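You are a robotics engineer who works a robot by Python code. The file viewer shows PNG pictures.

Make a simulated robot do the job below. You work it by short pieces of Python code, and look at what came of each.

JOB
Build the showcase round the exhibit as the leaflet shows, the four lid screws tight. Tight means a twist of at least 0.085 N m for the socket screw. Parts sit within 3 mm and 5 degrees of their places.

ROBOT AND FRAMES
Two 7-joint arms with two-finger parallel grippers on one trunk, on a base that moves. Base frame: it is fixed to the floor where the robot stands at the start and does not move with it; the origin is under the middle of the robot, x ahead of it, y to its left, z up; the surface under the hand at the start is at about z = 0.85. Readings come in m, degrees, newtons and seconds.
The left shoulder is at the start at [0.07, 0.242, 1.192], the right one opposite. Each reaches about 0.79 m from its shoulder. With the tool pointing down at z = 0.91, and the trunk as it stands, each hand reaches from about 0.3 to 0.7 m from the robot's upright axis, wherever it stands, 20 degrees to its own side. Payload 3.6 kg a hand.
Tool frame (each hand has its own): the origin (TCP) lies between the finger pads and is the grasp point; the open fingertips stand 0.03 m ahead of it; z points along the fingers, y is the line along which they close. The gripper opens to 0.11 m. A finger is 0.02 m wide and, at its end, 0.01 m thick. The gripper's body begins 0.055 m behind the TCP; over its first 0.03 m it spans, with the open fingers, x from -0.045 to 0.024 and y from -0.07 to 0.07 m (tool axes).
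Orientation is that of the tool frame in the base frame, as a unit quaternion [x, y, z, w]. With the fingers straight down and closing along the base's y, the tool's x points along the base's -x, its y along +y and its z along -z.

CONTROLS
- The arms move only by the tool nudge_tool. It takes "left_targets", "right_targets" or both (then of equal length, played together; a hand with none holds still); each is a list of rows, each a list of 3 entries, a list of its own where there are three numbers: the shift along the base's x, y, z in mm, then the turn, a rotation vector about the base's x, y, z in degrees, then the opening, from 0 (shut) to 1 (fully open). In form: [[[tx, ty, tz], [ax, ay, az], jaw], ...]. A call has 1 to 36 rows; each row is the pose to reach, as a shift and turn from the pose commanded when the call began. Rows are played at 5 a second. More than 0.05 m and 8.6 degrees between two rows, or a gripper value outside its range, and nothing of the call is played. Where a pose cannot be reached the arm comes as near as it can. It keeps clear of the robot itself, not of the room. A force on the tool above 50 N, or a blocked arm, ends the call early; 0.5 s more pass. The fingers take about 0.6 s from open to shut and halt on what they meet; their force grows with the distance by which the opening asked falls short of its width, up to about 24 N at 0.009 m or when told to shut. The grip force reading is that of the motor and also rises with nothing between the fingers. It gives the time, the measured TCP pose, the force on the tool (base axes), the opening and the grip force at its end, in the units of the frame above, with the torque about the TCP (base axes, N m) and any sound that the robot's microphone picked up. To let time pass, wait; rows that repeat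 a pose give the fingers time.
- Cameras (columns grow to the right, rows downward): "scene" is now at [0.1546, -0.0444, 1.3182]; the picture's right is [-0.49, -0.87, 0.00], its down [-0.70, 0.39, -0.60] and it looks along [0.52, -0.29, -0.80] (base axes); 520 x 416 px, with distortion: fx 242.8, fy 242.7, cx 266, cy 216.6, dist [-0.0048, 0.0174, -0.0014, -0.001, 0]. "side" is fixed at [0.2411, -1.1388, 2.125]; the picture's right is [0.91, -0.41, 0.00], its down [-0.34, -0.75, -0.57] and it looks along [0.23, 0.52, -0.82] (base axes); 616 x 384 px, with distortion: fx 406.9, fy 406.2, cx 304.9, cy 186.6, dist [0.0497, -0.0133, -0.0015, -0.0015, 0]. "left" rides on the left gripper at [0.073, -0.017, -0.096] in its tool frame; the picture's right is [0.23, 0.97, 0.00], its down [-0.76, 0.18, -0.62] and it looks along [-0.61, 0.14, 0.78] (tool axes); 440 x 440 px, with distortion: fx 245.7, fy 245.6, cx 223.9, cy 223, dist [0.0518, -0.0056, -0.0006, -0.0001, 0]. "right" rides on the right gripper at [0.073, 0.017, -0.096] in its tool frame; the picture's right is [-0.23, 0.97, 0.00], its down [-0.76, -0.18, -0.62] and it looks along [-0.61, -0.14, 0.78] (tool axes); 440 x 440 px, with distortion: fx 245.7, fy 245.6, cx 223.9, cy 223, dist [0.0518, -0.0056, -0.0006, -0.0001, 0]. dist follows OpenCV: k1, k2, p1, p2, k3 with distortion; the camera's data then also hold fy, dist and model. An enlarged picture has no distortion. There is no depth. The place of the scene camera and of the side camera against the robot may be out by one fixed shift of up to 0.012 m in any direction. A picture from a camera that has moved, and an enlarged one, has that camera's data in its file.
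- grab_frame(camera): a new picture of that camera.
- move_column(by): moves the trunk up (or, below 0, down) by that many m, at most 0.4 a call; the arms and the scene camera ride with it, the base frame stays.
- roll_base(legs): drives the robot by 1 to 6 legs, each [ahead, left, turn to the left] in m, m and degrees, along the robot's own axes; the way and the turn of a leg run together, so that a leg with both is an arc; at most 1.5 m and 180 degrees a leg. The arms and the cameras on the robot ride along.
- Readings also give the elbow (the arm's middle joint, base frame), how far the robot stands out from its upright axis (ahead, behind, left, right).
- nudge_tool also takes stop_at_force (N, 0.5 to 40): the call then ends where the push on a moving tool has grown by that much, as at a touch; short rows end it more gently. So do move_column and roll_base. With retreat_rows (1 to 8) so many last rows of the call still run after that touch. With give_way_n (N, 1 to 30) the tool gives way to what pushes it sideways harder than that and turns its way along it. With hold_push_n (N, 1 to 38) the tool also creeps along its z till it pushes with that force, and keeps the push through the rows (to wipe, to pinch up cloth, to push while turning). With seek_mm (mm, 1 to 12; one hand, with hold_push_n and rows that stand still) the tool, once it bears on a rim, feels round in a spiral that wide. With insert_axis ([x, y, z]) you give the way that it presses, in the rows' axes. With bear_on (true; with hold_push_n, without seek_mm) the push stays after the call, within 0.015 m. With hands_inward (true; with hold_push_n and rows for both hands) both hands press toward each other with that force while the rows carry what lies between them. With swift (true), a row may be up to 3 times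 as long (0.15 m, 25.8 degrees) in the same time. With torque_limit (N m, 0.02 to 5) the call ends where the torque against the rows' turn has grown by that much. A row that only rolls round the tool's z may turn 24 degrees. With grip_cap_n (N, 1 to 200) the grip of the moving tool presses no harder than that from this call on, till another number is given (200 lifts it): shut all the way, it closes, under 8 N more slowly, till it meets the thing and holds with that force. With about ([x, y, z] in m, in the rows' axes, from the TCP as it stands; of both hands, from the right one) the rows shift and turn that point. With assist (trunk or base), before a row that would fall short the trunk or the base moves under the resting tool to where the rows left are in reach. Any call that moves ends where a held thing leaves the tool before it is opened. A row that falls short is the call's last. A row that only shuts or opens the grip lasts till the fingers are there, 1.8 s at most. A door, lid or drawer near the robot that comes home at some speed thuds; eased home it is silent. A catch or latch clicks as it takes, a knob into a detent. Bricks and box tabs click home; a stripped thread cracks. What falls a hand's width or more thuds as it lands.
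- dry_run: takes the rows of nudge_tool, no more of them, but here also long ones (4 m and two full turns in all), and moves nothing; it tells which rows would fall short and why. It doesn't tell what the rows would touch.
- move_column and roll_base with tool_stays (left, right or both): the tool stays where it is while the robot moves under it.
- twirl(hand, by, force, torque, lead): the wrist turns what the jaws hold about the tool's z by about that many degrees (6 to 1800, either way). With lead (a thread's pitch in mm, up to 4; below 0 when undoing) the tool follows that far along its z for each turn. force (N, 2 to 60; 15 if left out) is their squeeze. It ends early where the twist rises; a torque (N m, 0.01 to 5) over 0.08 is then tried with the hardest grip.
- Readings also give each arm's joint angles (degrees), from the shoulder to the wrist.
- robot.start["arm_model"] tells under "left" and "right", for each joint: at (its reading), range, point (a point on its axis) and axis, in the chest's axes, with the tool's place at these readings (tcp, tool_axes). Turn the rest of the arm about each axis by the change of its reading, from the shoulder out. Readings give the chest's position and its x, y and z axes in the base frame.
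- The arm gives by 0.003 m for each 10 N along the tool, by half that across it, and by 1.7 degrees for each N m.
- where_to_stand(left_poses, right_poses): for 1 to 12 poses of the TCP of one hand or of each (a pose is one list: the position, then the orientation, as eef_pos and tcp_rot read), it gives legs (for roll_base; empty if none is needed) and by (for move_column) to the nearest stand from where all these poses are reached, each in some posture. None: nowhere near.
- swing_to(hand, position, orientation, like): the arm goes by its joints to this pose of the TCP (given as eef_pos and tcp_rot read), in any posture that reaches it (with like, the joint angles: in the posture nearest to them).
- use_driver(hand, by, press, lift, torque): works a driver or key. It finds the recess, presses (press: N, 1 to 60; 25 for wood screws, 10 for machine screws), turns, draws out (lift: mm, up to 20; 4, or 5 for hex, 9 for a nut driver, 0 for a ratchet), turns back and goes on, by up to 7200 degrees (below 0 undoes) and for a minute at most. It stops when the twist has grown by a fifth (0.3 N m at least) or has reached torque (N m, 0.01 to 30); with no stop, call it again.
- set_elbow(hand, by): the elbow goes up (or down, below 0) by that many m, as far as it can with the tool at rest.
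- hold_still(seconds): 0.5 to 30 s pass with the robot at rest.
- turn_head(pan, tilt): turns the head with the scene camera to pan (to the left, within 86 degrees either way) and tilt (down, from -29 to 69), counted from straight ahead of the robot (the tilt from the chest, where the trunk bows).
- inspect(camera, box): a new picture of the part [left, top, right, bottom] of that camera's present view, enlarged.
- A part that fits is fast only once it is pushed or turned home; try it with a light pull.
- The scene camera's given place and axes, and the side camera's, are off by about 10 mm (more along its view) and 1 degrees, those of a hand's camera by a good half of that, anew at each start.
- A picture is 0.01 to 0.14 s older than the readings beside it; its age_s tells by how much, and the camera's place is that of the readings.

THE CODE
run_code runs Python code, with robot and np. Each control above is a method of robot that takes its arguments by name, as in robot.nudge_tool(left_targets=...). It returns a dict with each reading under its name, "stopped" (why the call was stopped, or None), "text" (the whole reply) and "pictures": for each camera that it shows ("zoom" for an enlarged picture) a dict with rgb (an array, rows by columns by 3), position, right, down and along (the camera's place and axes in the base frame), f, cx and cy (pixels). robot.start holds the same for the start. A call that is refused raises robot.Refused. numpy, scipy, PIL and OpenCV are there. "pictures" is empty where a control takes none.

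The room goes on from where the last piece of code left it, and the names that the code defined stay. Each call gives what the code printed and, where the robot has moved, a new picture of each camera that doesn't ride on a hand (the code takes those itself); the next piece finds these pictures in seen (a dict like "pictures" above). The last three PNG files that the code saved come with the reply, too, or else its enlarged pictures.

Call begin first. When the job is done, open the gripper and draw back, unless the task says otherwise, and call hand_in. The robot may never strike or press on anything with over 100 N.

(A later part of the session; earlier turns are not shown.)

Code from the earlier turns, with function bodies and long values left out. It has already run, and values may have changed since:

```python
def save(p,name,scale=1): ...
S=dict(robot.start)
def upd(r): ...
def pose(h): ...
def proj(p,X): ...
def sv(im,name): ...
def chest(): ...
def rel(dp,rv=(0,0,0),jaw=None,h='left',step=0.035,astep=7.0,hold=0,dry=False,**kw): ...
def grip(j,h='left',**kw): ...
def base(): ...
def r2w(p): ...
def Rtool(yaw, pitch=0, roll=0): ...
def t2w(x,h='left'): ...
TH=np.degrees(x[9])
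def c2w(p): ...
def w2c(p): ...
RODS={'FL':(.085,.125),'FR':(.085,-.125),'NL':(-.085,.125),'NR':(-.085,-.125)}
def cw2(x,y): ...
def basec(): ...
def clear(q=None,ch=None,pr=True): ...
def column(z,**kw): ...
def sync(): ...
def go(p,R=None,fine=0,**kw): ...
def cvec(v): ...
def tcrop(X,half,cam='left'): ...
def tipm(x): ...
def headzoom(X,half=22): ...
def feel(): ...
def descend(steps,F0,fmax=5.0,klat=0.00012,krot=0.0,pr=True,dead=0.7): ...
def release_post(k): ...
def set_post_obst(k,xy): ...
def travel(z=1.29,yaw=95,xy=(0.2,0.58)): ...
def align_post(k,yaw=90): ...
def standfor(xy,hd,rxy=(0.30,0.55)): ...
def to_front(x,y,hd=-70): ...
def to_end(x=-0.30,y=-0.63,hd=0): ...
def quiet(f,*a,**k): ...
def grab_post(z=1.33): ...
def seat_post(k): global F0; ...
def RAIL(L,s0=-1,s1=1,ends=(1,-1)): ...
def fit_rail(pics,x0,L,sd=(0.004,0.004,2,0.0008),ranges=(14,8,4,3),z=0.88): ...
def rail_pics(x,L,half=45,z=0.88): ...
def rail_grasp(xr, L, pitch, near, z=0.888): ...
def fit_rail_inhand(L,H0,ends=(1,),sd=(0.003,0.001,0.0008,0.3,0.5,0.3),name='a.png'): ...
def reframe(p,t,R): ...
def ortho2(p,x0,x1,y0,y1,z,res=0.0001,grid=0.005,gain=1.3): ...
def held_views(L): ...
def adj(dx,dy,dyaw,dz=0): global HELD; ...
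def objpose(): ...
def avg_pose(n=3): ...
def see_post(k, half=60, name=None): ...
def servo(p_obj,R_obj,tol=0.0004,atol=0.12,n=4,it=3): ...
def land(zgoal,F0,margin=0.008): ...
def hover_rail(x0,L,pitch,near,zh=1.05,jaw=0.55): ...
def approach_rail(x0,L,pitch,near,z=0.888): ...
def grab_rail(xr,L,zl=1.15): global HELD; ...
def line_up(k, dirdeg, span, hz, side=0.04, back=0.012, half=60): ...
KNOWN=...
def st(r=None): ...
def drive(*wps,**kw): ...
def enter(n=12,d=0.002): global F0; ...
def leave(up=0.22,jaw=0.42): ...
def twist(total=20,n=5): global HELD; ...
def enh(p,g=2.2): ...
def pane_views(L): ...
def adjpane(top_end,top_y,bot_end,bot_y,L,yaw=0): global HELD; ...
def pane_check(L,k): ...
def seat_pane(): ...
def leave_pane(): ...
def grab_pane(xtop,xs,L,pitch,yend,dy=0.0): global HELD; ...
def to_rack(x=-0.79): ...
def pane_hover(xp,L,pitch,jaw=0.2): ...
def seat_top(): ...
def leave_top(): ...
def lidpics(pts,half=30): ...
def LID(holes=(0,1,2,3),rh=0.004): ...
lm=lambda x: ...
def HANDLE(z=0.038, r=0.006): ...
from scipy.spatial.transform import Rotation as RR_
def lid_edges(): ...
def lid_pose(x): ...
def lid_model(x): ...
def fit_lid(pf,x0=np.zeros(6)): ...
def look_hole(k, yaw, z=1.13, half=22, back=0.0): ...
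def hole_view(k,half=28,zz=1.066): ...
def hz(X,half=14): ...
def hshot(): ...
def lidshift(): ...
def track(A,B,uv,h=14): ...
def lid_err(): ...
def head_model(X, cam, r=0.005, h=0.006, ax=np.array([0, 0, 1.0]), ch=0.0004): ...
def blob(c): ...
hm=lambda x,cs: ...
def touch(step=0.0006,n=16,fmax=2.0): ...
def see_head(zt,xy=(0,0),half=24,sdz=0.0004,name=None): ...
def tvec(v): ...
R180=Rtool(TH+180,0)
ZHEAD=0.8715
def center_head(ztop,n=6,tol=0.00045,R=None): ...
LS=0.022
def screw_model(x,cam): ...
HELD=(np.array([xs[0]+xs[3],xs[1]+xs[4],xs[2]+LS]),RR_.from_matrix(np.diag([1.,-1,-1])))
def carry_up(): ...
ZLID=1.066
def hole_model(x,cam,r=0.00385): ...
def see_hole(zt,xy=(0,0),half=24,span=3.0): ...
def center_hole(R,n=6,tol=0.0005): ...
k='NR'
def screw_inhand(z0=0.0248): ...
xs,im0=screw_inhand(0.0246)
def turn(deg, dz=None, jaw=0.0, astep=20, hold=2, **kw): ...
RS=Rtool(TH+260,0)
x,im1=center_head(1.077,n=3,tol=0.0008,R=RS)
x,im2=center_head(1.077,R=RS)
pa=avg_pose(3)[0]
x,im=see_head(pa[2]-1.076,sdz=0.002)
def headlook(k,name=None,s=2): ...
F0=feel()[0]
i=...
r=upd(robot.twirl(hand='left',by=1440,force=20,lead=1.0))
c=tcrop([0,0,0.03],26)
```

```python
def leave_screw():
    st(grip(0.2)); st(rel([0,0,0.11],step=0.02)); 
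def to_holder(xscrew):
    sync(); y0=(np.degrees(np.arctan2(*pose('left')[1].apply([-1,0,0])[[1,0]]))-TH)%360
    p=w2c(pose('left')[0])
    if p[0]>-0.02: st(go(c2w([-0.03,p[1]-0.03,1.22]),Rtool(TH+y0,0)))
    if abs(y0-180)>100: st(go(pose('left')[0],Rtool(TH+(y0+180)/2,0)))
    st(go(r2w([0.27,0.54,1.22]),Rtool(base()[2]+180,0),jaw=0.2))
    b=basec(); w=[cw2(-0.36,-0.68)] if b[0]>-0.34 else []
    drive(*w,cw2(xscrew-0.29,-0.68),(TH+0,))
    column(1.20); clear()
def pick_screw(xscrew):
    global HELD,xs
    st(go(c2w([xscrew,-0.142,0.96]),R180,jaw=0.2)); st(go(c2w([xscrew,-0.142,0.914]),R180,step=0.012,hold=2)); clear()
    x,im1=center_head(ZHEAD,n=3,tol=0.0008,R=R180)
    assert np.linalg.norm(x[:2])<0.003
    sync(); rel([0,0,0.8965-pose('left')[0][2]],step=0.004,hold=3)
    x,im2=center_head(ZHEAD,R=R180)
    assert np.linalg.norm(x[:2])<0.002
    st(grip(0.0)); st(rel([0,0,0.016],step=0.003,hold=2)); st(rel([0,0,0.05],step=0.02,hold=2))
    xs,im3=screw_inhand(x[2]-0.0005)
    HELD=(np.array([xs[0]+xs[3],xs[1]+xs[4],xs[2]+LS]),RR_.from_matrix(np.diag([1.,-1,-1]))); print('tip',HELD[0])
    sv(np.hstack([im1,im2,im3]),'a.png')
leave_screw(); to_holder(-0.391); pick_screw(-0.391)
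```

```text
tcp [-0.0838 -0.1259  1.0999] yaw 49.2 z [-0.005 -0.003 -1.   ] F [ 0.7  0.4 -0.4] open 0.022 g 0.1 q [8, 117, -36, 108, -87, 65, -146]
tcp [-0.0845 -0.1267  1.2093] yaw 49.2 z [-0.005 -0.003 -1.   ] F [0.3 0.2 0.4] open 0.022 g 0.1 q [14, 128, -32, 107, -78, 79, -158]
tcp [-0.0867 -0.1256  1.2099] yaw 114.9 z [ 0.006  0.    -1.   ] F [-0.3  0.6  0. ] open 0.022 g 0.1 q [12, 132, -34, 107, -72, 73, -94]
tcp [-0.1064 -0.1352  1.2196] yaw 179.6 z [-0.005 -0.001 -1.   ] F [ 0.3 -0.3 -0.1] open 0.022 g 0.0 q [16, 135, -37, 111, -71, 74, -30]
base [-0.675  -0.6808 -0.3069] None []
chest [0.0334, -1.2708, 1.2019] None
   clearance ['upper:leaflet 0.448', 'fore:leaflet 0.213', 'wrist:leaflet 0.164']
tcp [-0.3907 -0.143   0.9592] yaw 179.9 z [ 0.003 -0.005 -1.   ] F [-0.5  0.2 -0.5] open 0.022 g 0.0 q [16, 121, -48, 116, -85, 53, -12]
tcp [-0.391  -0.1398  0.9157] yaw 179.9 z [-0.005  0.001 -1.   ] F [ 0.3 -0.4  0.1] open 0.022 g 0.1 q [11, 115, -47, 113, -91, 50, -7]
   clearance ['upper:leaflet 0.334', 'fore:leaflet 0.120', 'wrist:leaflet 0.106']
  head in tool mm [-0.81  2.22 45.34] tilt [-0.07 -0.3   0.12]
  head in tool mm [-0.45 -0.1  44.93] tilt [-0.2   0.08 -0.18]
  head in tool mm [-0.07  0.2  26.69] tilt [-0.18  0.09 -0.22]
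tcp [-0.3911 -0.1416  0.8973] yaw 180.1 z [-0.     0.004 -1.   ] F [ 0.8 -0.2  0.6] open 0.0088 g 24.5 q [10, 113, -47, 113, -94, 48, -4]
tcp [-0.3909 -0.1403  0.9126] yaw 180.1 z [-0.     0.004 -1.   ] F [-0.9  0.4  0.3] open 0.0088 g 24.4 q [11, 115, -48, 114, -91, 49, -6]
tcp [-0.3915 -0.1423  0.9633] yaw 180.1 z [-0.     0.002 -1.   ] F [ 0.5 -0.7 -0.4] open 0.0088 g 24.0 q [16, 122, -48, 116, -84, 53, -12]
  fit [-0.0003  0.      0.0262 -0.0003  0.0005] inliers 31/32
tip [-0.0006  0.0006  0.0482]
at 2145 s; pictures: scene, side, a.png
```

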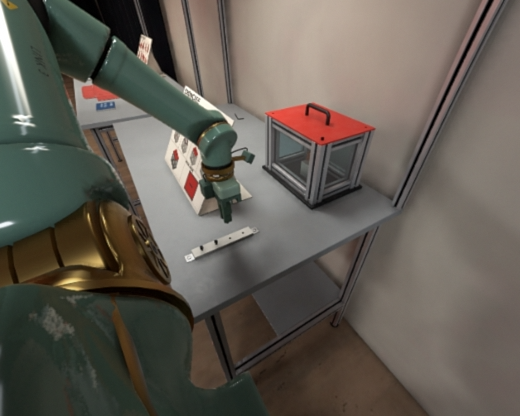

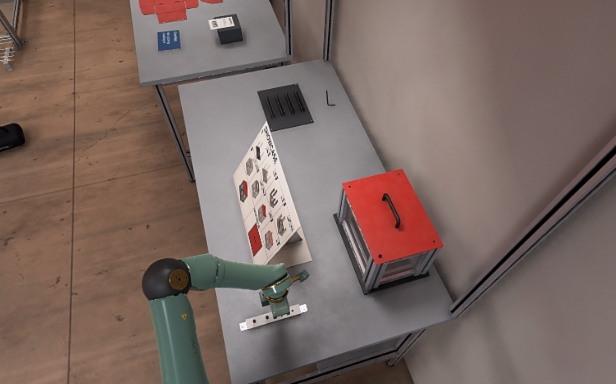

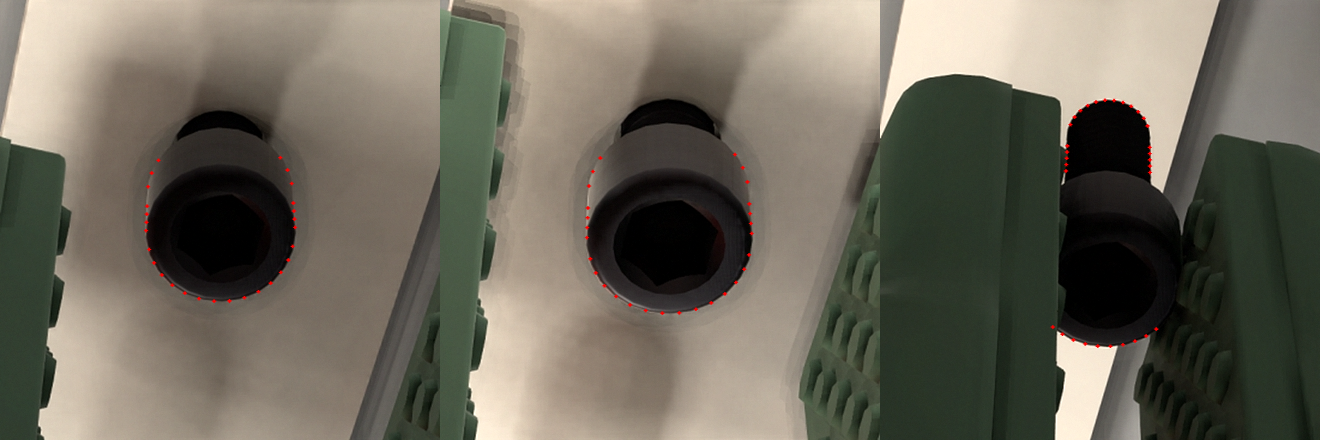

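```python
STAND={'NR':(-0.38,-0.675,0),'FR':(-0.245,-0.665,0),'FL':(-0.167,-0.605,-8),'NL':(-0.29,-0.60,-5)}
def to_corner(k,yaw=270):
    sync()
    if chest()[0][2]<1.28:
        st(rel([0,0,1.09-pose('left')[0][2]])); column(1.32)
    st(go(r2w([0.12,0.58,1.22]),Rtool(base()[2]+225,0))); st(go(r2w([0.12,0.58,1.22]),Rtool(base()[2]+275,0)))
    x,y,hd=STAND[k]; w=[cw2(-0.38,-0.68)] if basec()[0]<-0.42 else []
    drive(*w,(TH+hd,),cw2(x-0.02,y-0.03)); drive((TH+hd,),cw2(x,y)); clear()
    R=Rtool(TH+yaw,0); st(go(c2w([*RODS[k],1.20]),R)); clear()
k='FL'; to_corner(k); RS=Rtool(TH+280,0)
st(go(c2w([*RODS[k],ZLID+HELD[0][2]+0.010]),RS,step=0.012,hold=2)); clear()
print(S["left joints allow a turn about the tool's z of"])
ZLID=1.065
xs,im0=screw_inhand(xs[2])
x,im=center_hole(RS,n=2,tol=0.001); sv(np.hstack([im0,im]),'a.png')
```

```text
tcp [-0.3935 -0.1422  1.0906] yaw 180.1 z [-0.     0.002 -1.   ] F [ 0.3 -0.3  0.7] open 0.0088 g 24.0 q [25, 136, -42, 115, -72, 71, -29]
chest [0.005, -1.267, 1.3179] None
tcp [-0.551  -0.101   1.2199] yaw 224.8 z [-0.005  0.004 -1.   ] F [ 0.1 -0.3  1.2] open 0.0088 g 24.1 q [50, 144, -66, 118, -86, 85, -2]
tcp [-0.5513 -0.1018  1.2209] yaw 274.7 z [-0.    -0.001 -1.   ] F [-0.5 -0.3  0.6] open 0.0088 g 24.0 q [53, 143, -66, 118, -89, 88, 47]
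base [-0.1799 -0.6301 -7.6069] None []
base [-0.1676 -0.6077 -8.2069] None []
   clearance ['upper:framepost 0.162', 'fore:wall 0.089', 'wrist:wall 0.092']
tcp [0.0869 0.1283 1.2001] yaw 269.8 z [-0.004  0.002 -1.   ] F [ 1.1 -0.2 -0.5] open 0.0088 g 24.0 q [40, 118, -63, 66, -89, 95, 20]
   clearance ['upper:framepost 0.149', 'fore:wall 0.035', 'wrist:wall 0.038']
tcp [0.0828 0.1232 1.1245] yaw 280.0 z [ 0.005 -0.002 -1.   ] F [ 0.4 -0.5  0.3] open 0.0088 g 23.8 q [46, 115, -76, 70, -85, 83, 37]
   clearance ['upper:framepost 0.149', 'fore:wall 0.039', 'wrist:wall 0.042']
[210.0, -130.0]
  fit [-0.0003  0.0001  0.0262 -0.0003  0.0004] inliers 31/32
  hole-tip mm [0.28 1.2 ] gap 10.3 tilt [0.11 0.33 0.  ] hole at [0.0847 0.124  1.065 ]
  hole-tip mm [0.05 1.  ] gap 9.9 tilt [0.06 0.3  0.05] hole at [0.0848 0.1238 1.065 ]
at 2169 s; pictures: scene, side, a.png
```

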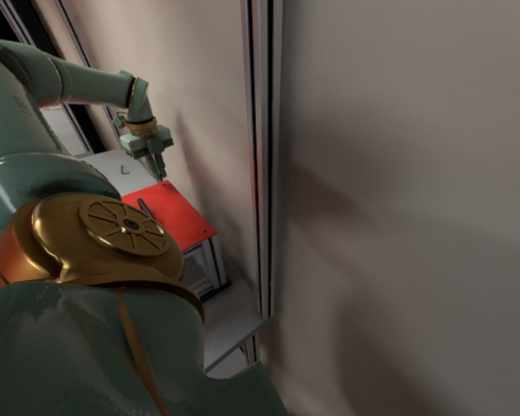

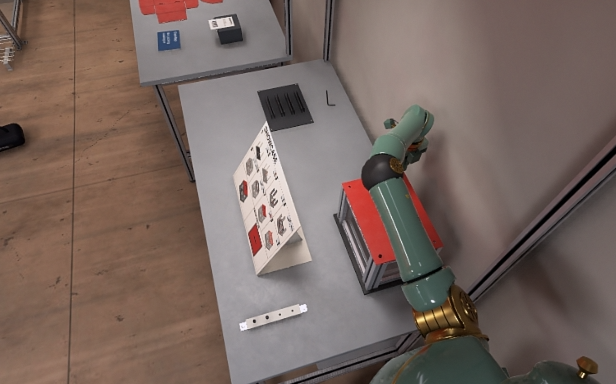

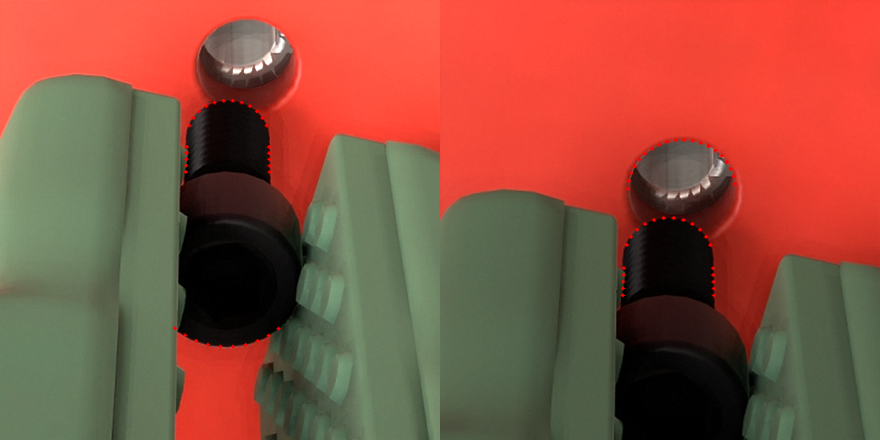

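```python
def insert_screw(RS):
    global F0
    rel([0,0,-0.006],step=0.003,hold=2)
    x,im=center_hole(RS)
    rel([0,0,0.0002],hold=4); F0=feel()[0]
    ok=descend([0.0012]*17,F0,fmax=2.5,klat=0.00015,pr=False); print(ok,'tip',w2c(t2w(HELD[0])),(feel()[0]-F0).round(1))
    c=tcrop([0,0,0.036],26); sv(np.hstack([im,np.asarray(c['rgb'])]),'a.png')
insert_screw(RS)
```

```text
hole-tip mm [ 0.5 -0.3] gap 4.4 tilt [0.06 0.33 0.04] hole at [0.0848 0.1247 1.065 ]
  hole-tip mm [-0.74  0.82] gap 4.8 tilt [-0.16 -0.16  0.08] hole at [0.0847 0.124  1.065 ]
  hole-tip mm [-0.45 -0.1 ] gap 5.1 tilt [-0.22 -0.15  0.07] hole at [0.0846 0.1236 1.065 ]
False tip [0.0853 0.1237 1.0522] [ 0.6 -0.3  4.9]
at 2195 s; pictures: scene, side, a.png
```

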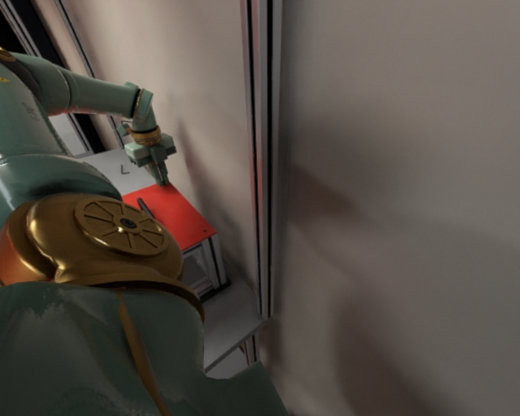

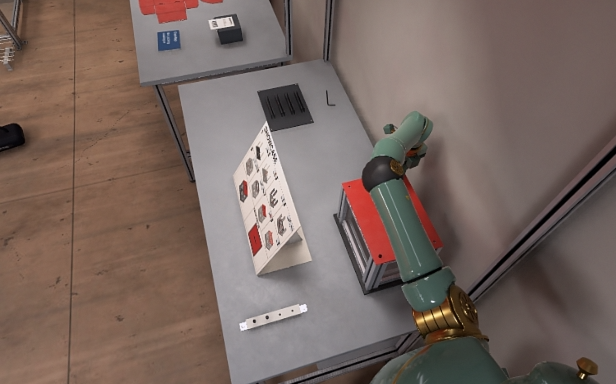

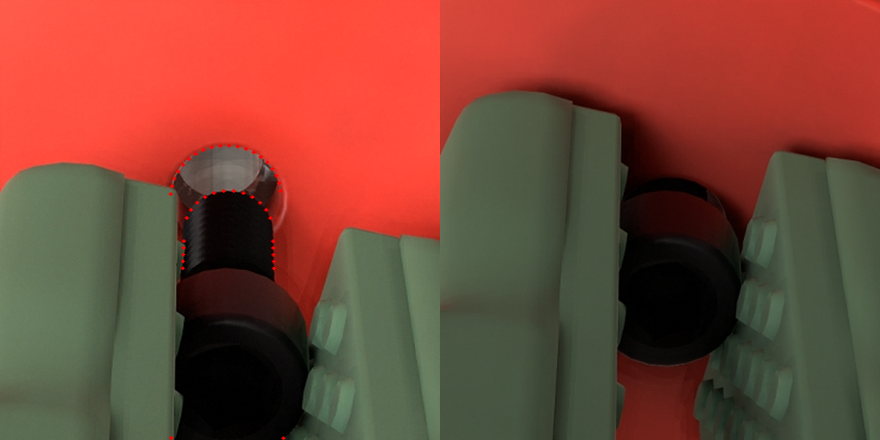

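```python
def tyaw():
    v=pose('left')[1].apply([-1,0,0]); y=(np.degrees(np.arctan2(v[1],v[0]))-TH)%360; return y
def unwrap(y,lo): return (y-lo)%360+lo
def stroke(y_hi,y_lo,tl=0.10,astep=20,lead=0.001,pr=True):
    y=unwrap(tyaw(),y_lo-30)
    if y<y_hi-10:
        grip(0.17); r=turn(-(y_hi-y),dz=0,jaw=0.17,astep=23,hold=1)
        if r.get('stopped'): print('back stopped',r['stopped']); return None
    grip(0.0); y=unwrap(tyaw(),y_lo-30); op=S['left_opening']
    r=turn(y-y_lo,dz=(y-y_lo)/360*lead,astep=astep,hold=3,**({'torque_limit':tl} if tl else {})); f,t=feel(); y2=unwrap(tyaw(),y_lo-30)
    if pr: print('  %.0f->%.0f'%(y,y2),'z %.4f'%pose('left')[0][2],'open %.4f'%op,f.round(1),t.round(2),(r.get('stopped') or '')[:70])
    return y-y2,r.get('stopped')
print(tyaw()); rel([0,0,0.0005],hold=2)
r=turn(tyaw()-238,astep=10,torque_limit=0.1); st(r); print(np.round(feel(),2).tolist())
tot=42
for i in range(3):
    o=stroke(395,238); tot+=o[0]
    if o[1]: break
print(tot); clear(); grip(0.2); c=tcrop([0,0,0.03],26); sv(np.asarray(c['rgb']),'a.png'); headlook(k,'b.png',1)
```

```text
280.08694956063374
tcp [0.0831 0.1232 1.1   ] yaw 238.6 z [-0.003  0.005 -1.   ] F [-1.2 -1.2  2.5] open 0.0088 g 24.2 q [49, 112, -80, 69, -86, 81, -3]
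[[-0.08, -0.45, 3.02], [0.02, 0.0, 0.03]]
  395->237 z 1.0993 open 0.0091 [1.2 4.1 1.1] [ 0.13 -0.    0.01] 
  396->238 z 1.0983 open 0.0088 [1.7 4.2 1.1] [ 0.1  -0.01 -0.01] 
  395->238 z 1.0976 open 0.0090 [2.3 3.7 1.2] [ 0.11 -0.08  0.  ] 
514.7823134853003
   clearance ['upper:framepost 0.149', 'fore:wall 0.037', 'wrist:wall 0.040']
at 2217 s; pictures: scene, side, a.png, b.png
```

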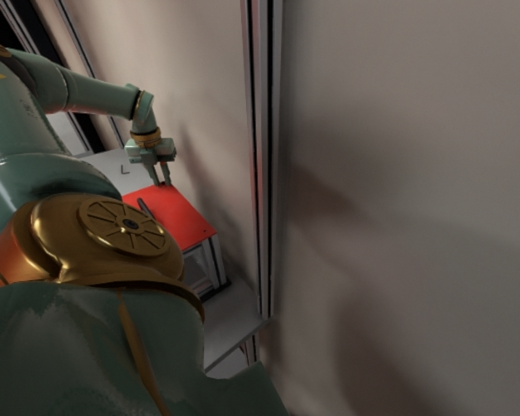

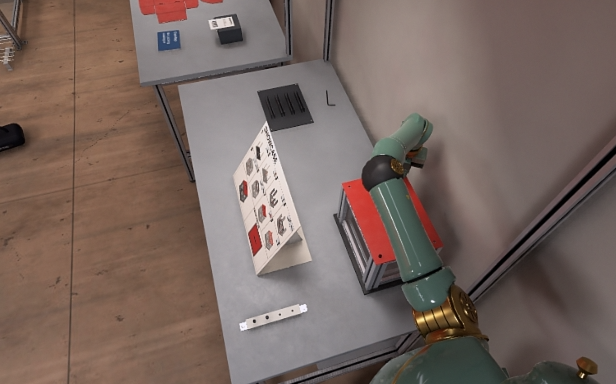

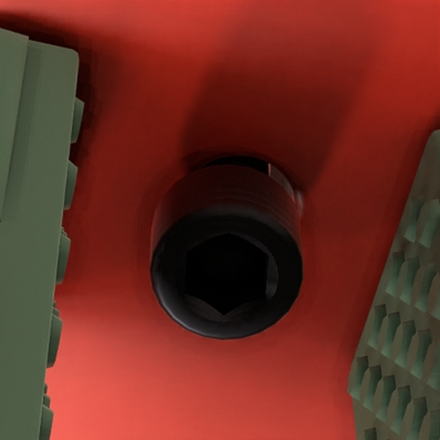

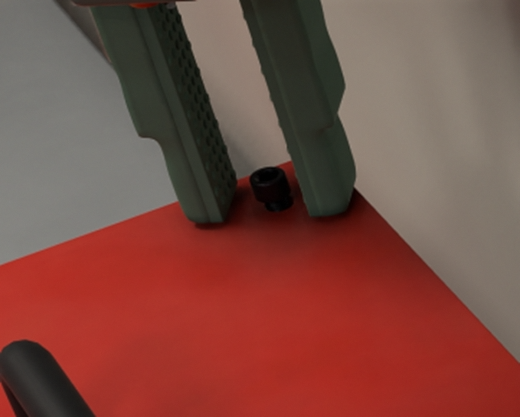

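```python
def recentre(dz=0.0):
    f=feel()[0]; grip(0.17); v=np.array([f[0],f[1],0]); v=v*0.0001 if np.linalg.norm(v)>1.5 else v*0
    if np.linalg.norm(v)>0 or dz: rel(cvec(v+[0,0,dz]),hold=1)
ZA_=headlook(k)
rel(cvec([0.0002,0.0005,0.0005]),hold=1)
for i in range(4):
    o=stroke(395,238); tot+=o[0]
    if o[1]: break
    recentre()
print(tot); grip(0.2); c=tcrop([0,0,0.03],26); sv(np.asarray(c['rgb']),'a.png'); ZB_=headlook(k)
sv(np.hstack([np.asarray(ZA_['rgb'])[120:280,170:370],np.asarray(ZB_['rgb'])[120:280,170:370]]).repeat(3,0).repeat(3,1),'b.png')
```

```text
395->238 z 1.0978 open 0.0093 [-0.7 -0.9 -0. ] [-0.04  0.   -0.03] 
  395->238 z 1.0984 open 0.0082 [-1.1 -0.  -0.1] [-0.02 -0.   -0.01] 
  395->238 z 1.0982 open 0.0089 [ 1.2  1.  -0.1] [ 0.07 -0.05 -0.01] 
  395->238 z 1.0972 open 0.0089 [-0.9  0.8  1.2] [0.02 0.   0.01] stopped in row 9 (left hand): the torque grew by the amount asked; the
1143.7615160707628
at 2241 s; pictures: scene, side, a.png, b.png
```

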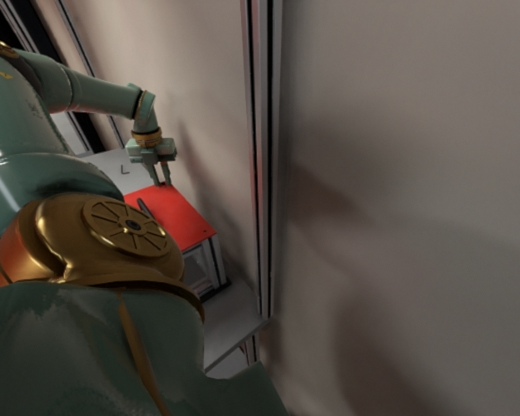

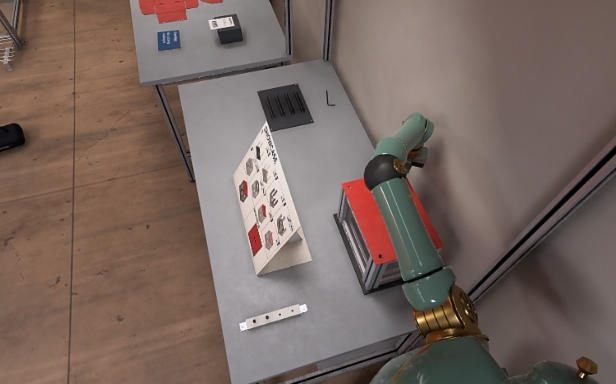

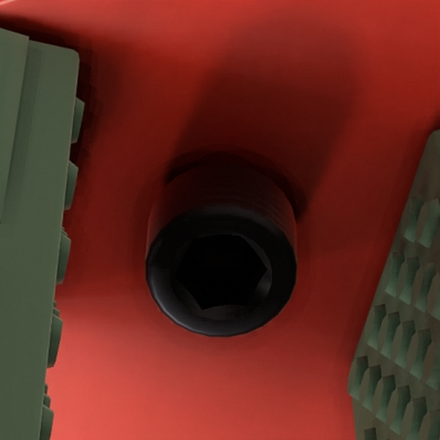

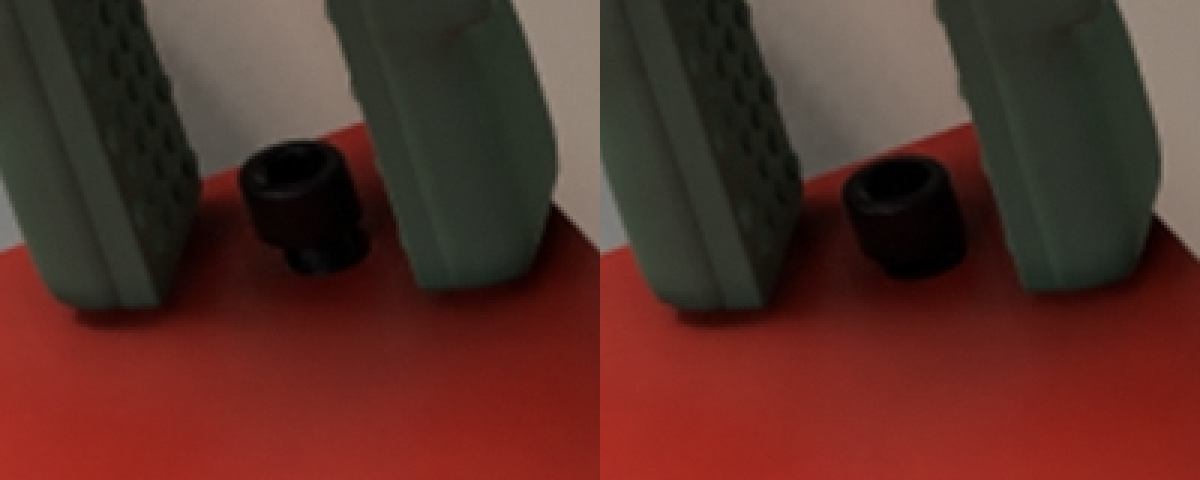

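```python
leave_screw(); to_holder(-0.431); pick_screw(-0.431)
```

```text
tcp [0.084  0.1238 1.0969] yaw 238.5 z [-0.012  0.023 -1.   ] F [-0.   0.2  2.2] open 0.0215 g 0.1 q [44, 113, -78, 70, -83, 77, -2]
tcp [0.0844 0.1252 1.2077] yaw 238.5 z [-0.012  0.023 -1.   ] F [ 0.6 -0.  -0.3] open 0.0216 g 0.1 q [35, 120, -62, 68, -85, 93, -10]
tcp [-0.0333  0.0942  1.2195] yaw 238.7 z [-0.001  0.008 -1.   ] F [ 0.1 -0.5  0. ] open 0.0216 g 0.0 q [50, 139, -79, 86, -82, 89, -13]
tcp [ 0.092  -0.0355  1.2242] yaw 199.3 z [ 0.108 -0.055 -0.993] F [-5.8  2.6  0.8] open 0.0216 g 0.1 q [50, 135, -61, 109, -83, 85, -19]
   >> ['stopped in row 9 (left hand): the force on the tool passed its limit at 55 N (the readings are from after the stop); the commanded pose is now the measured one']
base [-0.725  -0.6882  0.0931] None []
chest [-0.016, -1.2697, 1.1994] None
   clearance ['upper:leaflet 0.513', 'fore:leaflet 0.293', 'wrist:leaflet 0.252']
tcp [-0.4327 -0.1415  0.9602] yaw 180.2 z [ 0.    -0.001 -1.   ] F [-0.8  0.3  0.8] open 0.0216 g 0.1 q [25, 116, -49, 113, -93, 64, -13]
tcp [-0.4313 -0.1421  0.9143] yaw 179.7 z [ 0.002 -0.001 -1.   ] F [-0.7  0.5 -0.1] open 0.0216 g 0.0 q [22, 110, -50, 111, -98, 60, -9]
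   clearance ['upper:leaflet 0.374', 'fore:leaflet 0.142', 'wrist:leaflet 0.122']
  head in tool mm [-2.27  0.04 45.53] tilt [0.12 0.12 0.25]
  head in tool mm [-0.54  0.37 45.13] tilt [-0.19 -0.34  0.31]
  head in tool mm [-0.32 -0.11 25.6 ] tilt [-0.18 -0.3   0.32]
tcp [-0.4327 -0.1409  0.896 ] yaw 179.7 z [-0.006  0.002 -1.   ] F [1.1 0.2 0. ] open 0.0083 g 24.2 q [20, 107, -50, 110, -100, 59, -8]
tcp [-0.4327 -0.1404  0.9121] yaw 179.7 z [-0.006  0.002 -1.   ] F [-0.1  0.1  0.3] open 0.0083 g 23.9 q [21, 109, -50, 111, -98, 60, -9]
tcp [-0.4314 -0.1416  0.9615] yaw 179.7 z [-0.006  0.002 -1.   ] F [-0.   0.1 -0.5] open 0.0083 g 24.3 q [24, 116, -48, 113, -93, 64, -14]
  fit [-0.0001  0.0002  0.0251 -0.0001 -0.0002] inliers 32/32
tip [-0.0002 -0.      0.0471]
at 2269 s; hardest force stop 55 N; pictures: scene, side, a.png
```

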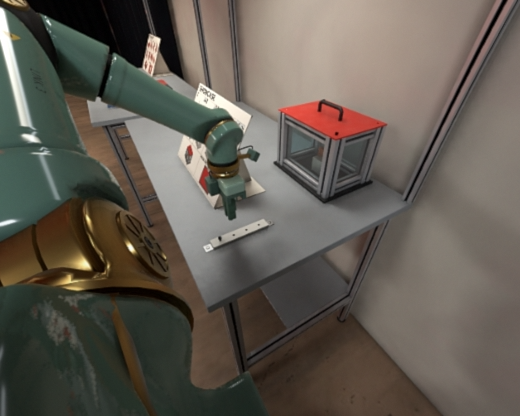

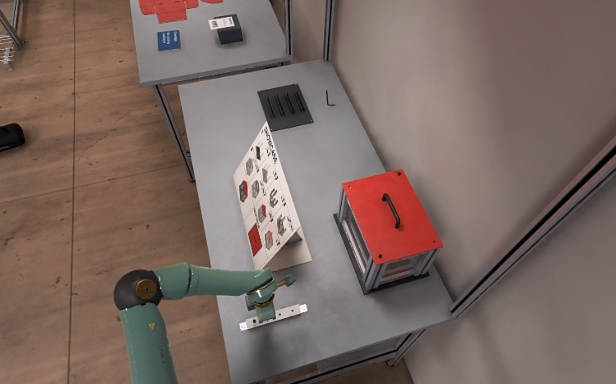

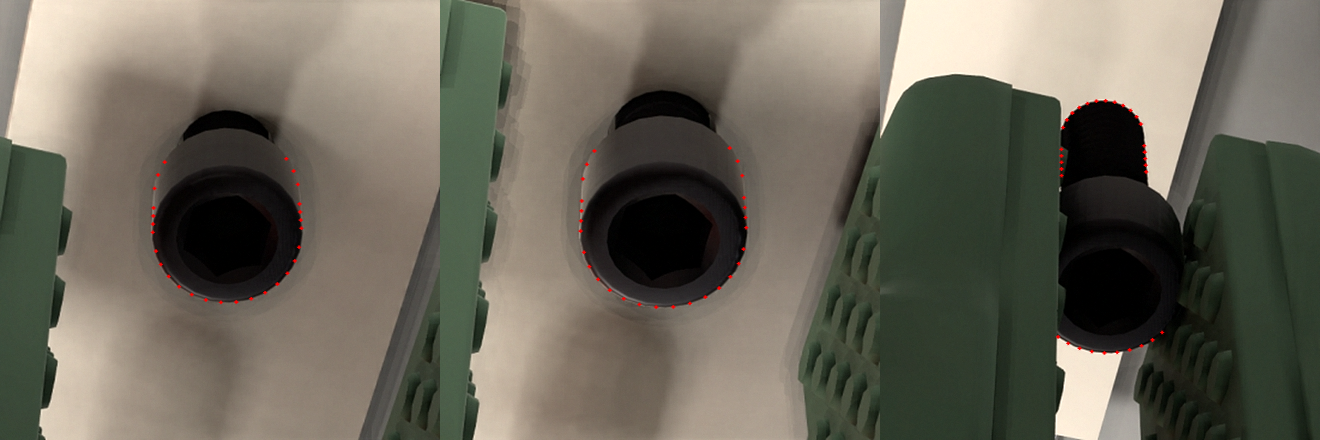

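```python
OUTL=np.array([[x,y,-h] for x in (-0.024,0.024) for y in (-0.06,0.06) for h in (0.055,0.105)]+[[x,y,-h] for x in (0.067,0.103) for y in (-0.037,0.0) for h in (0.10,0.136)]+[[-0.046,y,-0.07] for y in (-0.02,0.02)]+[[0.048*np.cos(a),0.048*np.sin(a),-h] for a in np.arange(0,6.28,0.6) for h in (0.14,0.27)])
def wallgap(p,R): return 0.168-w2c(R.apply(OUTL)+p)[:,0].max()
def path_gap(p1,R1):
    p0,R0=pose('left'); R1=R0 if R1 is None else R1; rv=(R1*R0.inv()).as_rotvec()
    return min(wallgap(p0+(np.array(p1)-p0)*t,RR_.from_rotvec(rv*t)*R0) for t in np.linspace(0,1,25))
_go_old=go
def go(p,R=None,fine=0,**kw):
    sync(); g=path_gap(p,R); assert g>0.012,('too near the wall',g)
    r=_go_old(p,R,fine,**kw)
    assert not r.get('stopped') or 'stop_at_force' in kw,('stopped',r['stopped'])
    return r
def to_holder(xscrew):
    sync(); y0=tyaw(); p=w2c(pose('left')[0])
    st(go(c2w([min(p[0],-0.04),p[1]-0.02,1.22]),Rtool(TH+y0,0)))
    st(go(r2w([0.08,0.58,1.22]),Rtool(TH+y0,0),jaw=0.2))
    b=basec(); w=[cw2(-0.38,-0.68)] if b[0]>-0.36 else []
    drive(*w,cw2(xscrew-0.29,-0.68),(TH+0,))
    if abs(y0-180)>100: st(go(pose('left')[0],Rtool(TH+(y0+180)/2,0)))
    st(go(r2w([0.27,0.54,1.22]),Rtool(base()[2]+180,0),jaw=0.2))
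    column(1.20); clear()
print([(y,round(wallgap(c2w([0.085,0,1.1]),Rtool(TH+y,0)),3)) for y in range(215,420,15)])
k='FR'; to_corner(k); RS=Rtool(TH+300,0)
st(go(c2w([*RODS[k],ZLID+HELD[0][2]+0.010]),RS,step=0.012,hold=2)); clear()
print(S["left joints allow a turn about the tool's z of"])
xs,im0=screw_inhand(xs[2])
x,im=center_hole(RS,n=2,tol=0.001); sv(np.hstack([im0,im]),'a.png')
```

```text
[(215, np.float64(-0.001)), (230, np.float64(0.017)), (245, np.float64(0.018)), (260, np.float64(0.02)), (275, np.float64(0.021)), (290, np.float64(0.018)), (305, np.float64(0.02)), (320, np.float64(0.026)), (335, np.float64(0.033)), (350, np.float64(0.034)), (365, np.float64(0.035)), (380, np.float64(0.033)), (395, np.float64(0.029)), (410, np.float64(0.022))]
tcp [-0.4315 -0.1441  1.0889] yaw 179.7 z [-0.006  0.002 -1.   ] F [-0.1  0.1 -0.2] open 0.0083 g 24.5 q [29, 128, -38, 112, -83, 81, -27]
chest [-0.0448, -1.2654, 1.319] None
tcp [-0.6064 -0.1101  1.2227] yaw 225.3 z [-0.006 -0.003 -1.   ] F [0.  0.7 0.2] open 0.0083 g 24.0 q [54, 143, -65, 118, -90, 90, -2]
tcp [-0.6073 -0.1054  1.2178] yaw 275.3 z [-0.002 -0.001 -1.   ] F [-0.9  0.3  0.4] open 0.0083 g 23.9 q [54, 142, -66, 118, -90, 89, 47]
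base [-0.2685 -0.6894  0.3931] None []
base [-0.2376 -0.6657  0.2931] None []
   clearance ['upper:framepost 0.282', 'fore:wall 0.243', 'wrist:NR 0.225']
tcp [ 0.085  -0.1247  1.1991] yaw 269.9 z [-0.001  0.    -1.   ] F [-0.4 -0.1 -1.2] open 0.0083 g 24.1 q [21, 109, -22, 102, -104, 101, 64]
   clearance ['upper:framepost 0.254', 'fore:wall 0.036', 'wrist:wall 0.039']
tcp [ 0.0874 -0.1251  1.1227] yaw 300.2 z [ 0.     0.002 -1.   ] F [0.1 1.  0. ] open 0.0083 g 24.2 q [24, 103, -32, 104, -108, 91, 101]
   clearance ['upper:framepost 0.251', 'fore:wall 0.036', 'wrist:wall 0.039']
[270.0, -70.0]
  fit [-0.      0.0003  0.0251 -0.0001 -0.0002] inliers 29/32
  hole-tip mm [-0.64 -1.13] gap 10.6 tilt [-0.14  0.07 -0.14] hole at [ 0.085  -0.1266  1.065 ]
  hole-tip mm [-0.6   0.28] gap 10.5 tilt [-0.15  0.07 -0.15] hole at [ 0.0848 -0.1265  1.065 ]
at 2293 s; pictures: scene, side, a.png
```

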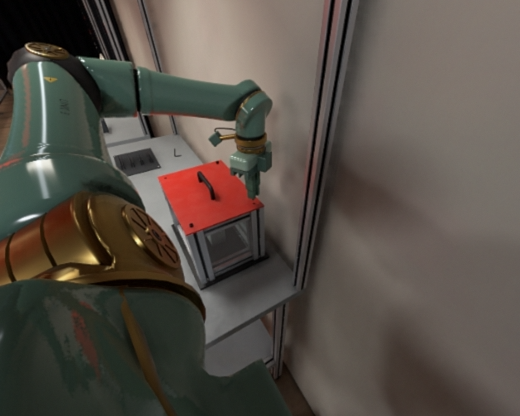

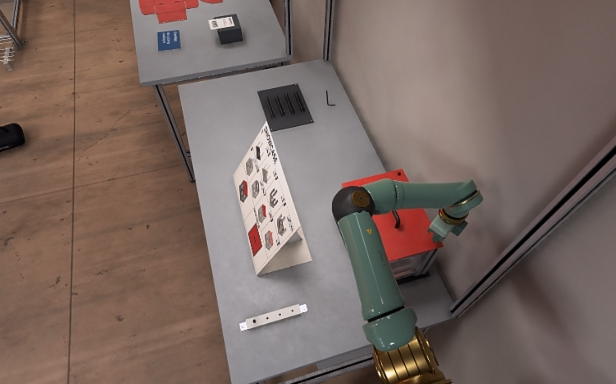

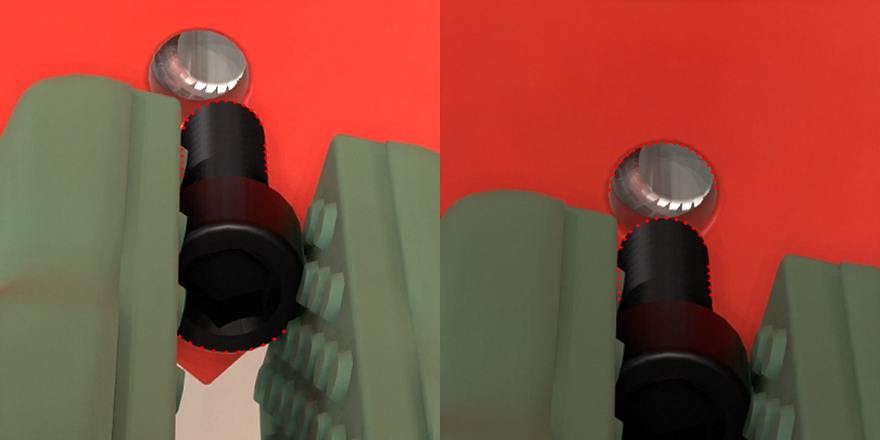

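```python
OFFS={'FR':(0,0.0005),'NL':(-0.0005,0),'FL':(0,0),'NR':(0,0)}
def center_hole(R,n=6,tol=0.0005):
    for i in range(n):
        pa,Ra,_,_=avg_pose(3); x,im=quiet(see_hole,pa[2]-ZLID); e=np.array([x[0]-HELD[0][0],x[1]-HELD[0][1],0])+Ra.inv().apply(cvec([*OFFS[k],0])); e[2]=0
        a=np.degrees((R*Ra.inv()).as_rotvec())
        print('  hole-tip mm',(e[:2]*1000).round(2),'gap %.1f'%((x[2]-HELD[0][2])*1000),'tilt',a.round(2),'hole at',w2c(pa+Ra.apply(x)))
        if (np.linalg.norm(e)<tol and np.abs(a[:2]).max()<0.45) or i==n-1: break
        rel(tvec(e)*0.75,a*0.7,hold=3)
    return x,im
insert_screw(RS)
```

```text
hole-tip mm [ 0.28 -0.26] gap 3.5 tilt [-0.18  0.08 -0.16] hole at [ 0.0839 -0.126   1.065 ]
False tip [ 0.0877 -0.1265  1.053 ] [1.3 1.5 2.7]
at 2311 s; pictures: scene, side, a.png
```

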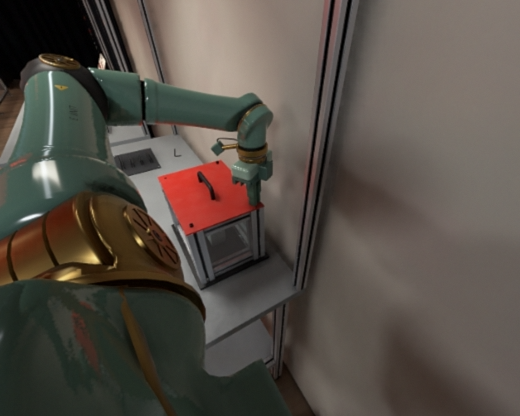

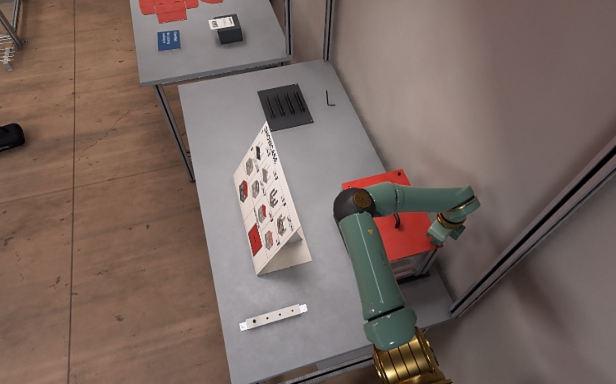

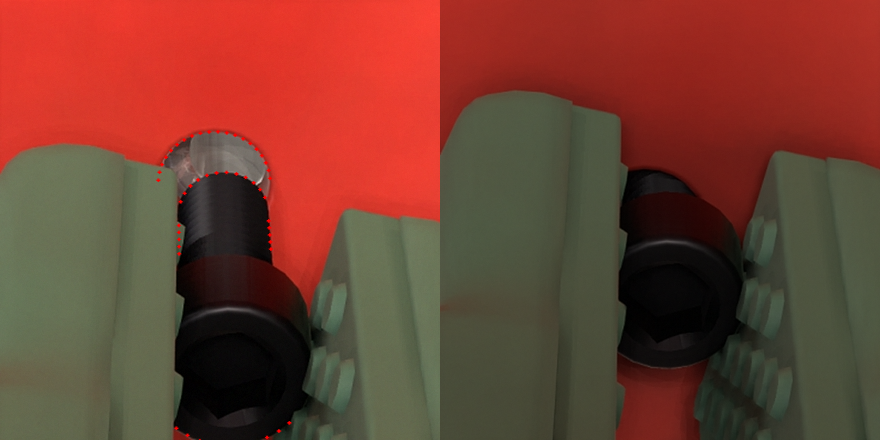

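```python
def recentre(dz=0.0):
    f=feel()[0]; grip(0.17); v=np.array([f[0],f[1],0]); v=v*0.0001 if np.linalg.norm(v)>1.5 else v*0
    z=pose('left')[1].apply([0,0,1.0]); a=np.cross(z,[0,0,-1.0]); sh=np.zeros(3)
    if np.degrees(np.linalg.norm(a))>0.6: sh=(z-[0,0,-1.0])*0.028; sh[2]=0
    else: a=a*0
    if np.linalg.norm(v)>0 or dz or np.linalg.norm(a)>0: rel(cvec(v+[0,0,dz])+sh,np.degrees(a),hold=1)
    assert wallgap(*pose('left'))>0.009
r=turn(tyaw()-240,astep=10,torque_limit=0.12); st(r); print(np.round(feel(),2).tolist())
recentre(0.0008); ZA_=headlook(k); tot=60
for i in range(8):
    o=stroke(358,240,tl=0.13); tot+=o[0]
    if o[1]: break
    recentre()
print(tot); grip(0.2); c=tcrop([0,0,0.03],26); sv(np.asarray(c['rgb']),'a.png'); ZB_=headlook(k); st()
def pair(A,B,name='b.png'): sv(np.hstack([np.asarray(A['rgb'])[120:280,170:370],np.asarray(B['rgb'])[120:280,170:370]]).repeat(3,0).repeat(3,1),name)
pair(ZA_,ZB_)
```

```text
tcp [ 0.0841 -0.126   1.0991] yaw 239.7 z [-0.003  0.005 -1.   ] F [-1.6  2.4  3.8] open 0.0083 g 23.4 q [20, 102, -32, 104, -108, 87, 42]
[[-2.43, 1.41, 3.8], [0.03, 0.0, 0.02]]
  358->240 z 1.0990 open 0.0086 [1.3 2.1 0.3] [ 0.05 -0.06 -0.01] 
  358->240 z 1.0990 open 0.0087 [-0.4  0.2  0.7] [-0.03 -0.02 -0.01] 
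  358->240 z 1.0996 open 0.0087 [2.9 3.5 0.8] [0.11 0.01 0.  ] 
  358->240 z 1.0962 open 0.0083 [2.5 4.1 0.7] [ 0.1  -0.02 -0.01] 
  358->240 z 1.0971 open 0.0085 [ 1.1  1.1 -0.2] [ 0.06  0.03 -0.04] 
  358->240 z 1.0974 open 0.0085 [-0.3 -0.7 -0.4] [-0.04 -0.01 -0.03] 
  358->240 z 1.0969 open 0.0086 [-0.7  0.   1. ] [ 0.01 -0.04  0.01] 
  358->240 z 1.0978 open 0.0090 [-1.4 -0.4  0.8] [-0.03 -0.    0.  ] 
1006.3811350376249
tcp [ 0.0837 -0.1238  1.0966] yaw 239.9 z [-0.004 -0.005 -1.   ] F [-0.8  0.3  1.2] open 0.0215 g 0.1 q [17, 102, -31, 103, -106, 85, 42]
at 2362 s; pictures: scene, side, a.png, b.png
```

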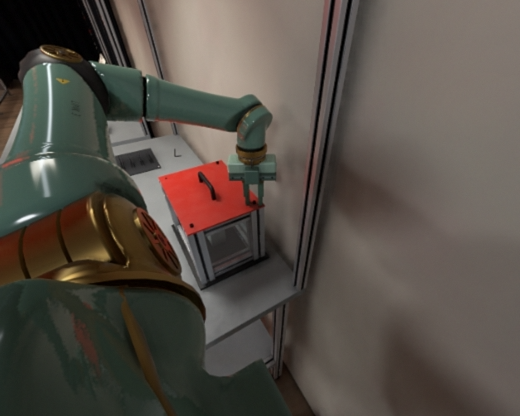

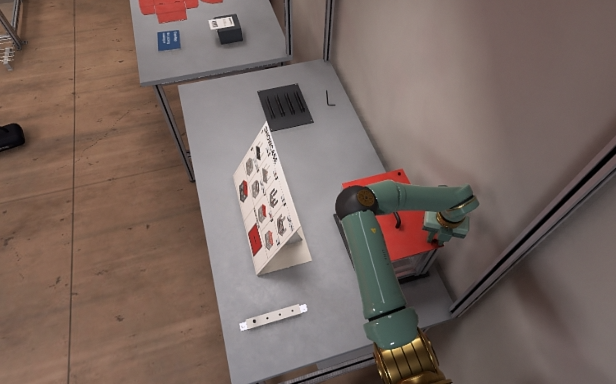

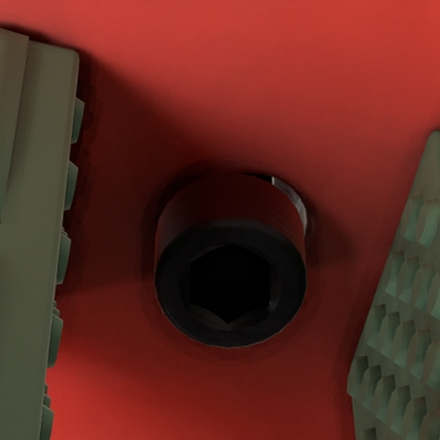

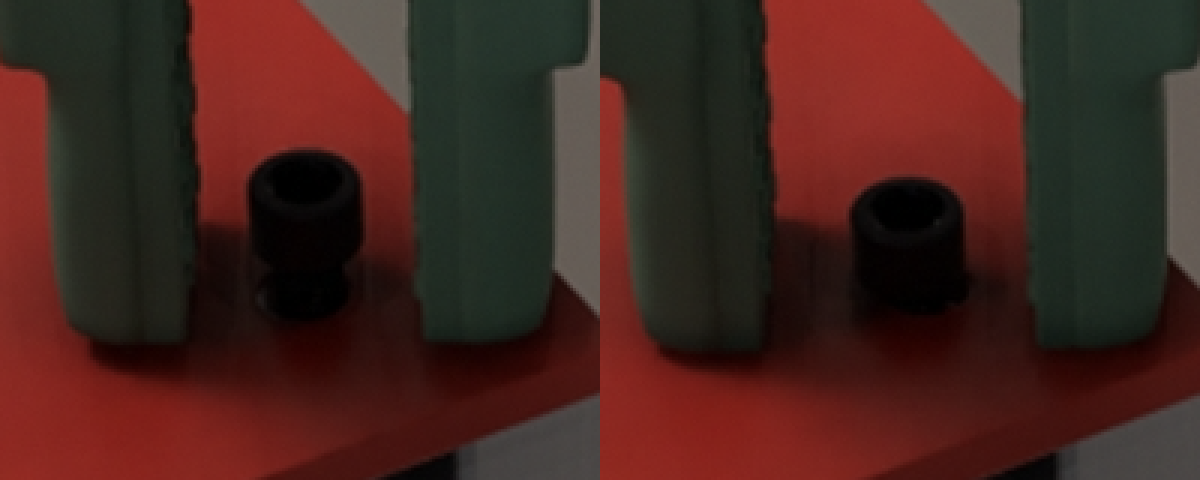

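```python
leave_screw(); to_holder(-0.471); pick_screw(-0.472)
STAND['NL']=(-0.28,-0.607,-6)
k='NL'; to_corner(k); RS=Rtool(TH+280,0)
p,R=look_hole(k,280,1.17,back=0.005); st(go(p,R,hold=2)); sv(hole_view(k)[1],'b.png')
```

```text
tcp [ 0.0837 -0.1238  1.0966] yaw 239.9 z [-0.004 -0.005 -1.   ] F [ 0.1 -0.3  2.3] open 0.0215 g 0.0 q [17, 102, -31, 103, -106, 85, 42]
tcp [ 0.0844 -0.125   1.2085] yaw 239.9 z [-0.004 -0.005 -1.   ] F [ 0.8 -0.4  0.7] open 0.0216 g 0.1 q [18, 111, -19, 102, -101, 100, 33]
tcp [-0.0422 -0.145   1.2219] yaw 239.9 z [-0.002 -0.004 -1.   ] F [ 0.9 -0.8  1. ] open 0.0216 g 0.1 q [47, 132, -51, 123, -91, 90, 31]
tcp [-0.1588 -0.0858  1.2182] yaw 239.8 z [-0.002 -0.005 -1.   ] F [ 0.8  0.4 -0.3] open 0.0216 g 0.1 q [61, 147, -70, 119, -94, 93, 6]
base [-0.7764 -0.6758 -0.2069] None []
tcp [-0.5062 -0.137   1.2193] yaw 179.7 z [ 0.001 -0.006 -1.   ] F [-0.6  0.7  0.7] open 0.0216 g 0.0 q [39, 119, -39, 111, -98, 99, -29]
chest [-0.066, -1.2553, 1.2015] None
   clearance ['upper:leaflet 0.515', 'fore:leaflet 0.268', 'wrist:leaflet 0.230']
tcp [-0.4708 -0.1437  0.9579] yaw 179.9 z [ 0.001 -0.001 -1.   ] F [0.1 0.7 0.4] open 0.0216 g 0.1 q [26, 113, -47, 113, -96, 66, -11]
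tcp [-0.473  -0.14    0.9148] yaw 179.9 z [ 0.001 -0.002 -1.   ] F [-0.8  0.5  0. ] open 0.0216 g 0.0 q [23, 108, -50, 111, -100, 62, -8]
   clearance ['upper:leaflet 0.407', 'fore:leaflet 0.165', 'wrist:leaflet 0.140']
  head in tool mm [ 1.12  3.32 47.14] tilt [0.06 0.16 0.11]
  head in tool mm [ 0.11  0.78 47.51] tilt [0.09 0.12 0.16]
  head in tool mm [ 0.05 -0.71 47.04] tilt [ 0.02 -0.04 -0.43]
  head in tool mm [ 0.24 -0.64 26.69] tilt [ 0.01 -0.   -0.39]
tcp [-0.4718 -0.1445  0.8962] yaw 180.4 z [-0.002 -0.    -1.   ] F [ 0.1 -0.7  0.4] open 0.0084 g 24.2 q [22, 106, -50, 110, -102, 61, -6]
tcp [-0.4719 -0.1436  0.9124] yaw 180.4 z [-0.002 -0.    -1.   ] F [-0.4  0.2 -0.7] open 0.0084 g 23.9 q [23, 108, -50, 111, -100, 62, -7]
tcp [-0.4735 -0.143   0.9626] yaw 180.4 z [-0.002 -0.    -1.   ] F [ 0.4 -0.7  0.3] open 0.0084 g 23.9 q [25, 114, -47, 114, -95, 66, -11]
  fit [ 0.0002  0.0001  0.0262 -0.0002 -0.0001] inliers 32/32
tip [-0.     -0.      0.0482]
tcp [-0.4739 -0.1425  1.0906] yaw 180.4 z [-0.002 -0.    -1.   ] F [-0.5  0.3  0.4] open 0.0084 g 23.7 q [30, 127, -37, 112, -85, 83, -25]
chest [-0.095, -1.2509, 1.3168] None
tcp [-0.6531 -0.0969  1.222 ] yaw 224.9 z [-0.002 -0.005 -1.   ] F [-0.1  0.5 -0.7] open 0.0084 g 23.8 q [53, 143, -66, 117, -89, 89, -4]
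tcp [-0.6533 -0.0971  1.2204] yaw 274.5 z [ 0.001 -0.    -1.   ] F [-0.5  0.  -0.4] open 0.0084 g 24.0 q [53, 143, -66, 118, -89, 88, 46]
base [-0.3068 -0.6413 -6.5069] None []
base [-0.2779 -0.6041 -5.9069] None []
   clearance ['upper:framepost 0.275', 'fore:wall 0.222', 'wrist:wall 0.225']
tcp [-0.0848  0.1251  1.1991] yaw 269.9 z [-0.002  0.002 -1.   ] F [ 0.2 -1.1  0.1] open 0.0084 g 24.5 q [45, 124, -70, 74, -88, 93, 20]
   clearance ['upper:framepost 0.272', 'fore:wall 0.206', 'wrist:NL 0.204']
tcp [-0.0563  0.0604  1.1705] yaw 280.0 z [ 0.001 -0.002 -1.   ] F [ 0.3 -0.1 -0.3] open 0.0084 g 24.2 q [47, 126, -70, 92, -89, 85, 48]
NL camera at [-0.0856  0.1243  1.2619]
at 2410 s; pictures: scene, side, a.png, b.png
```

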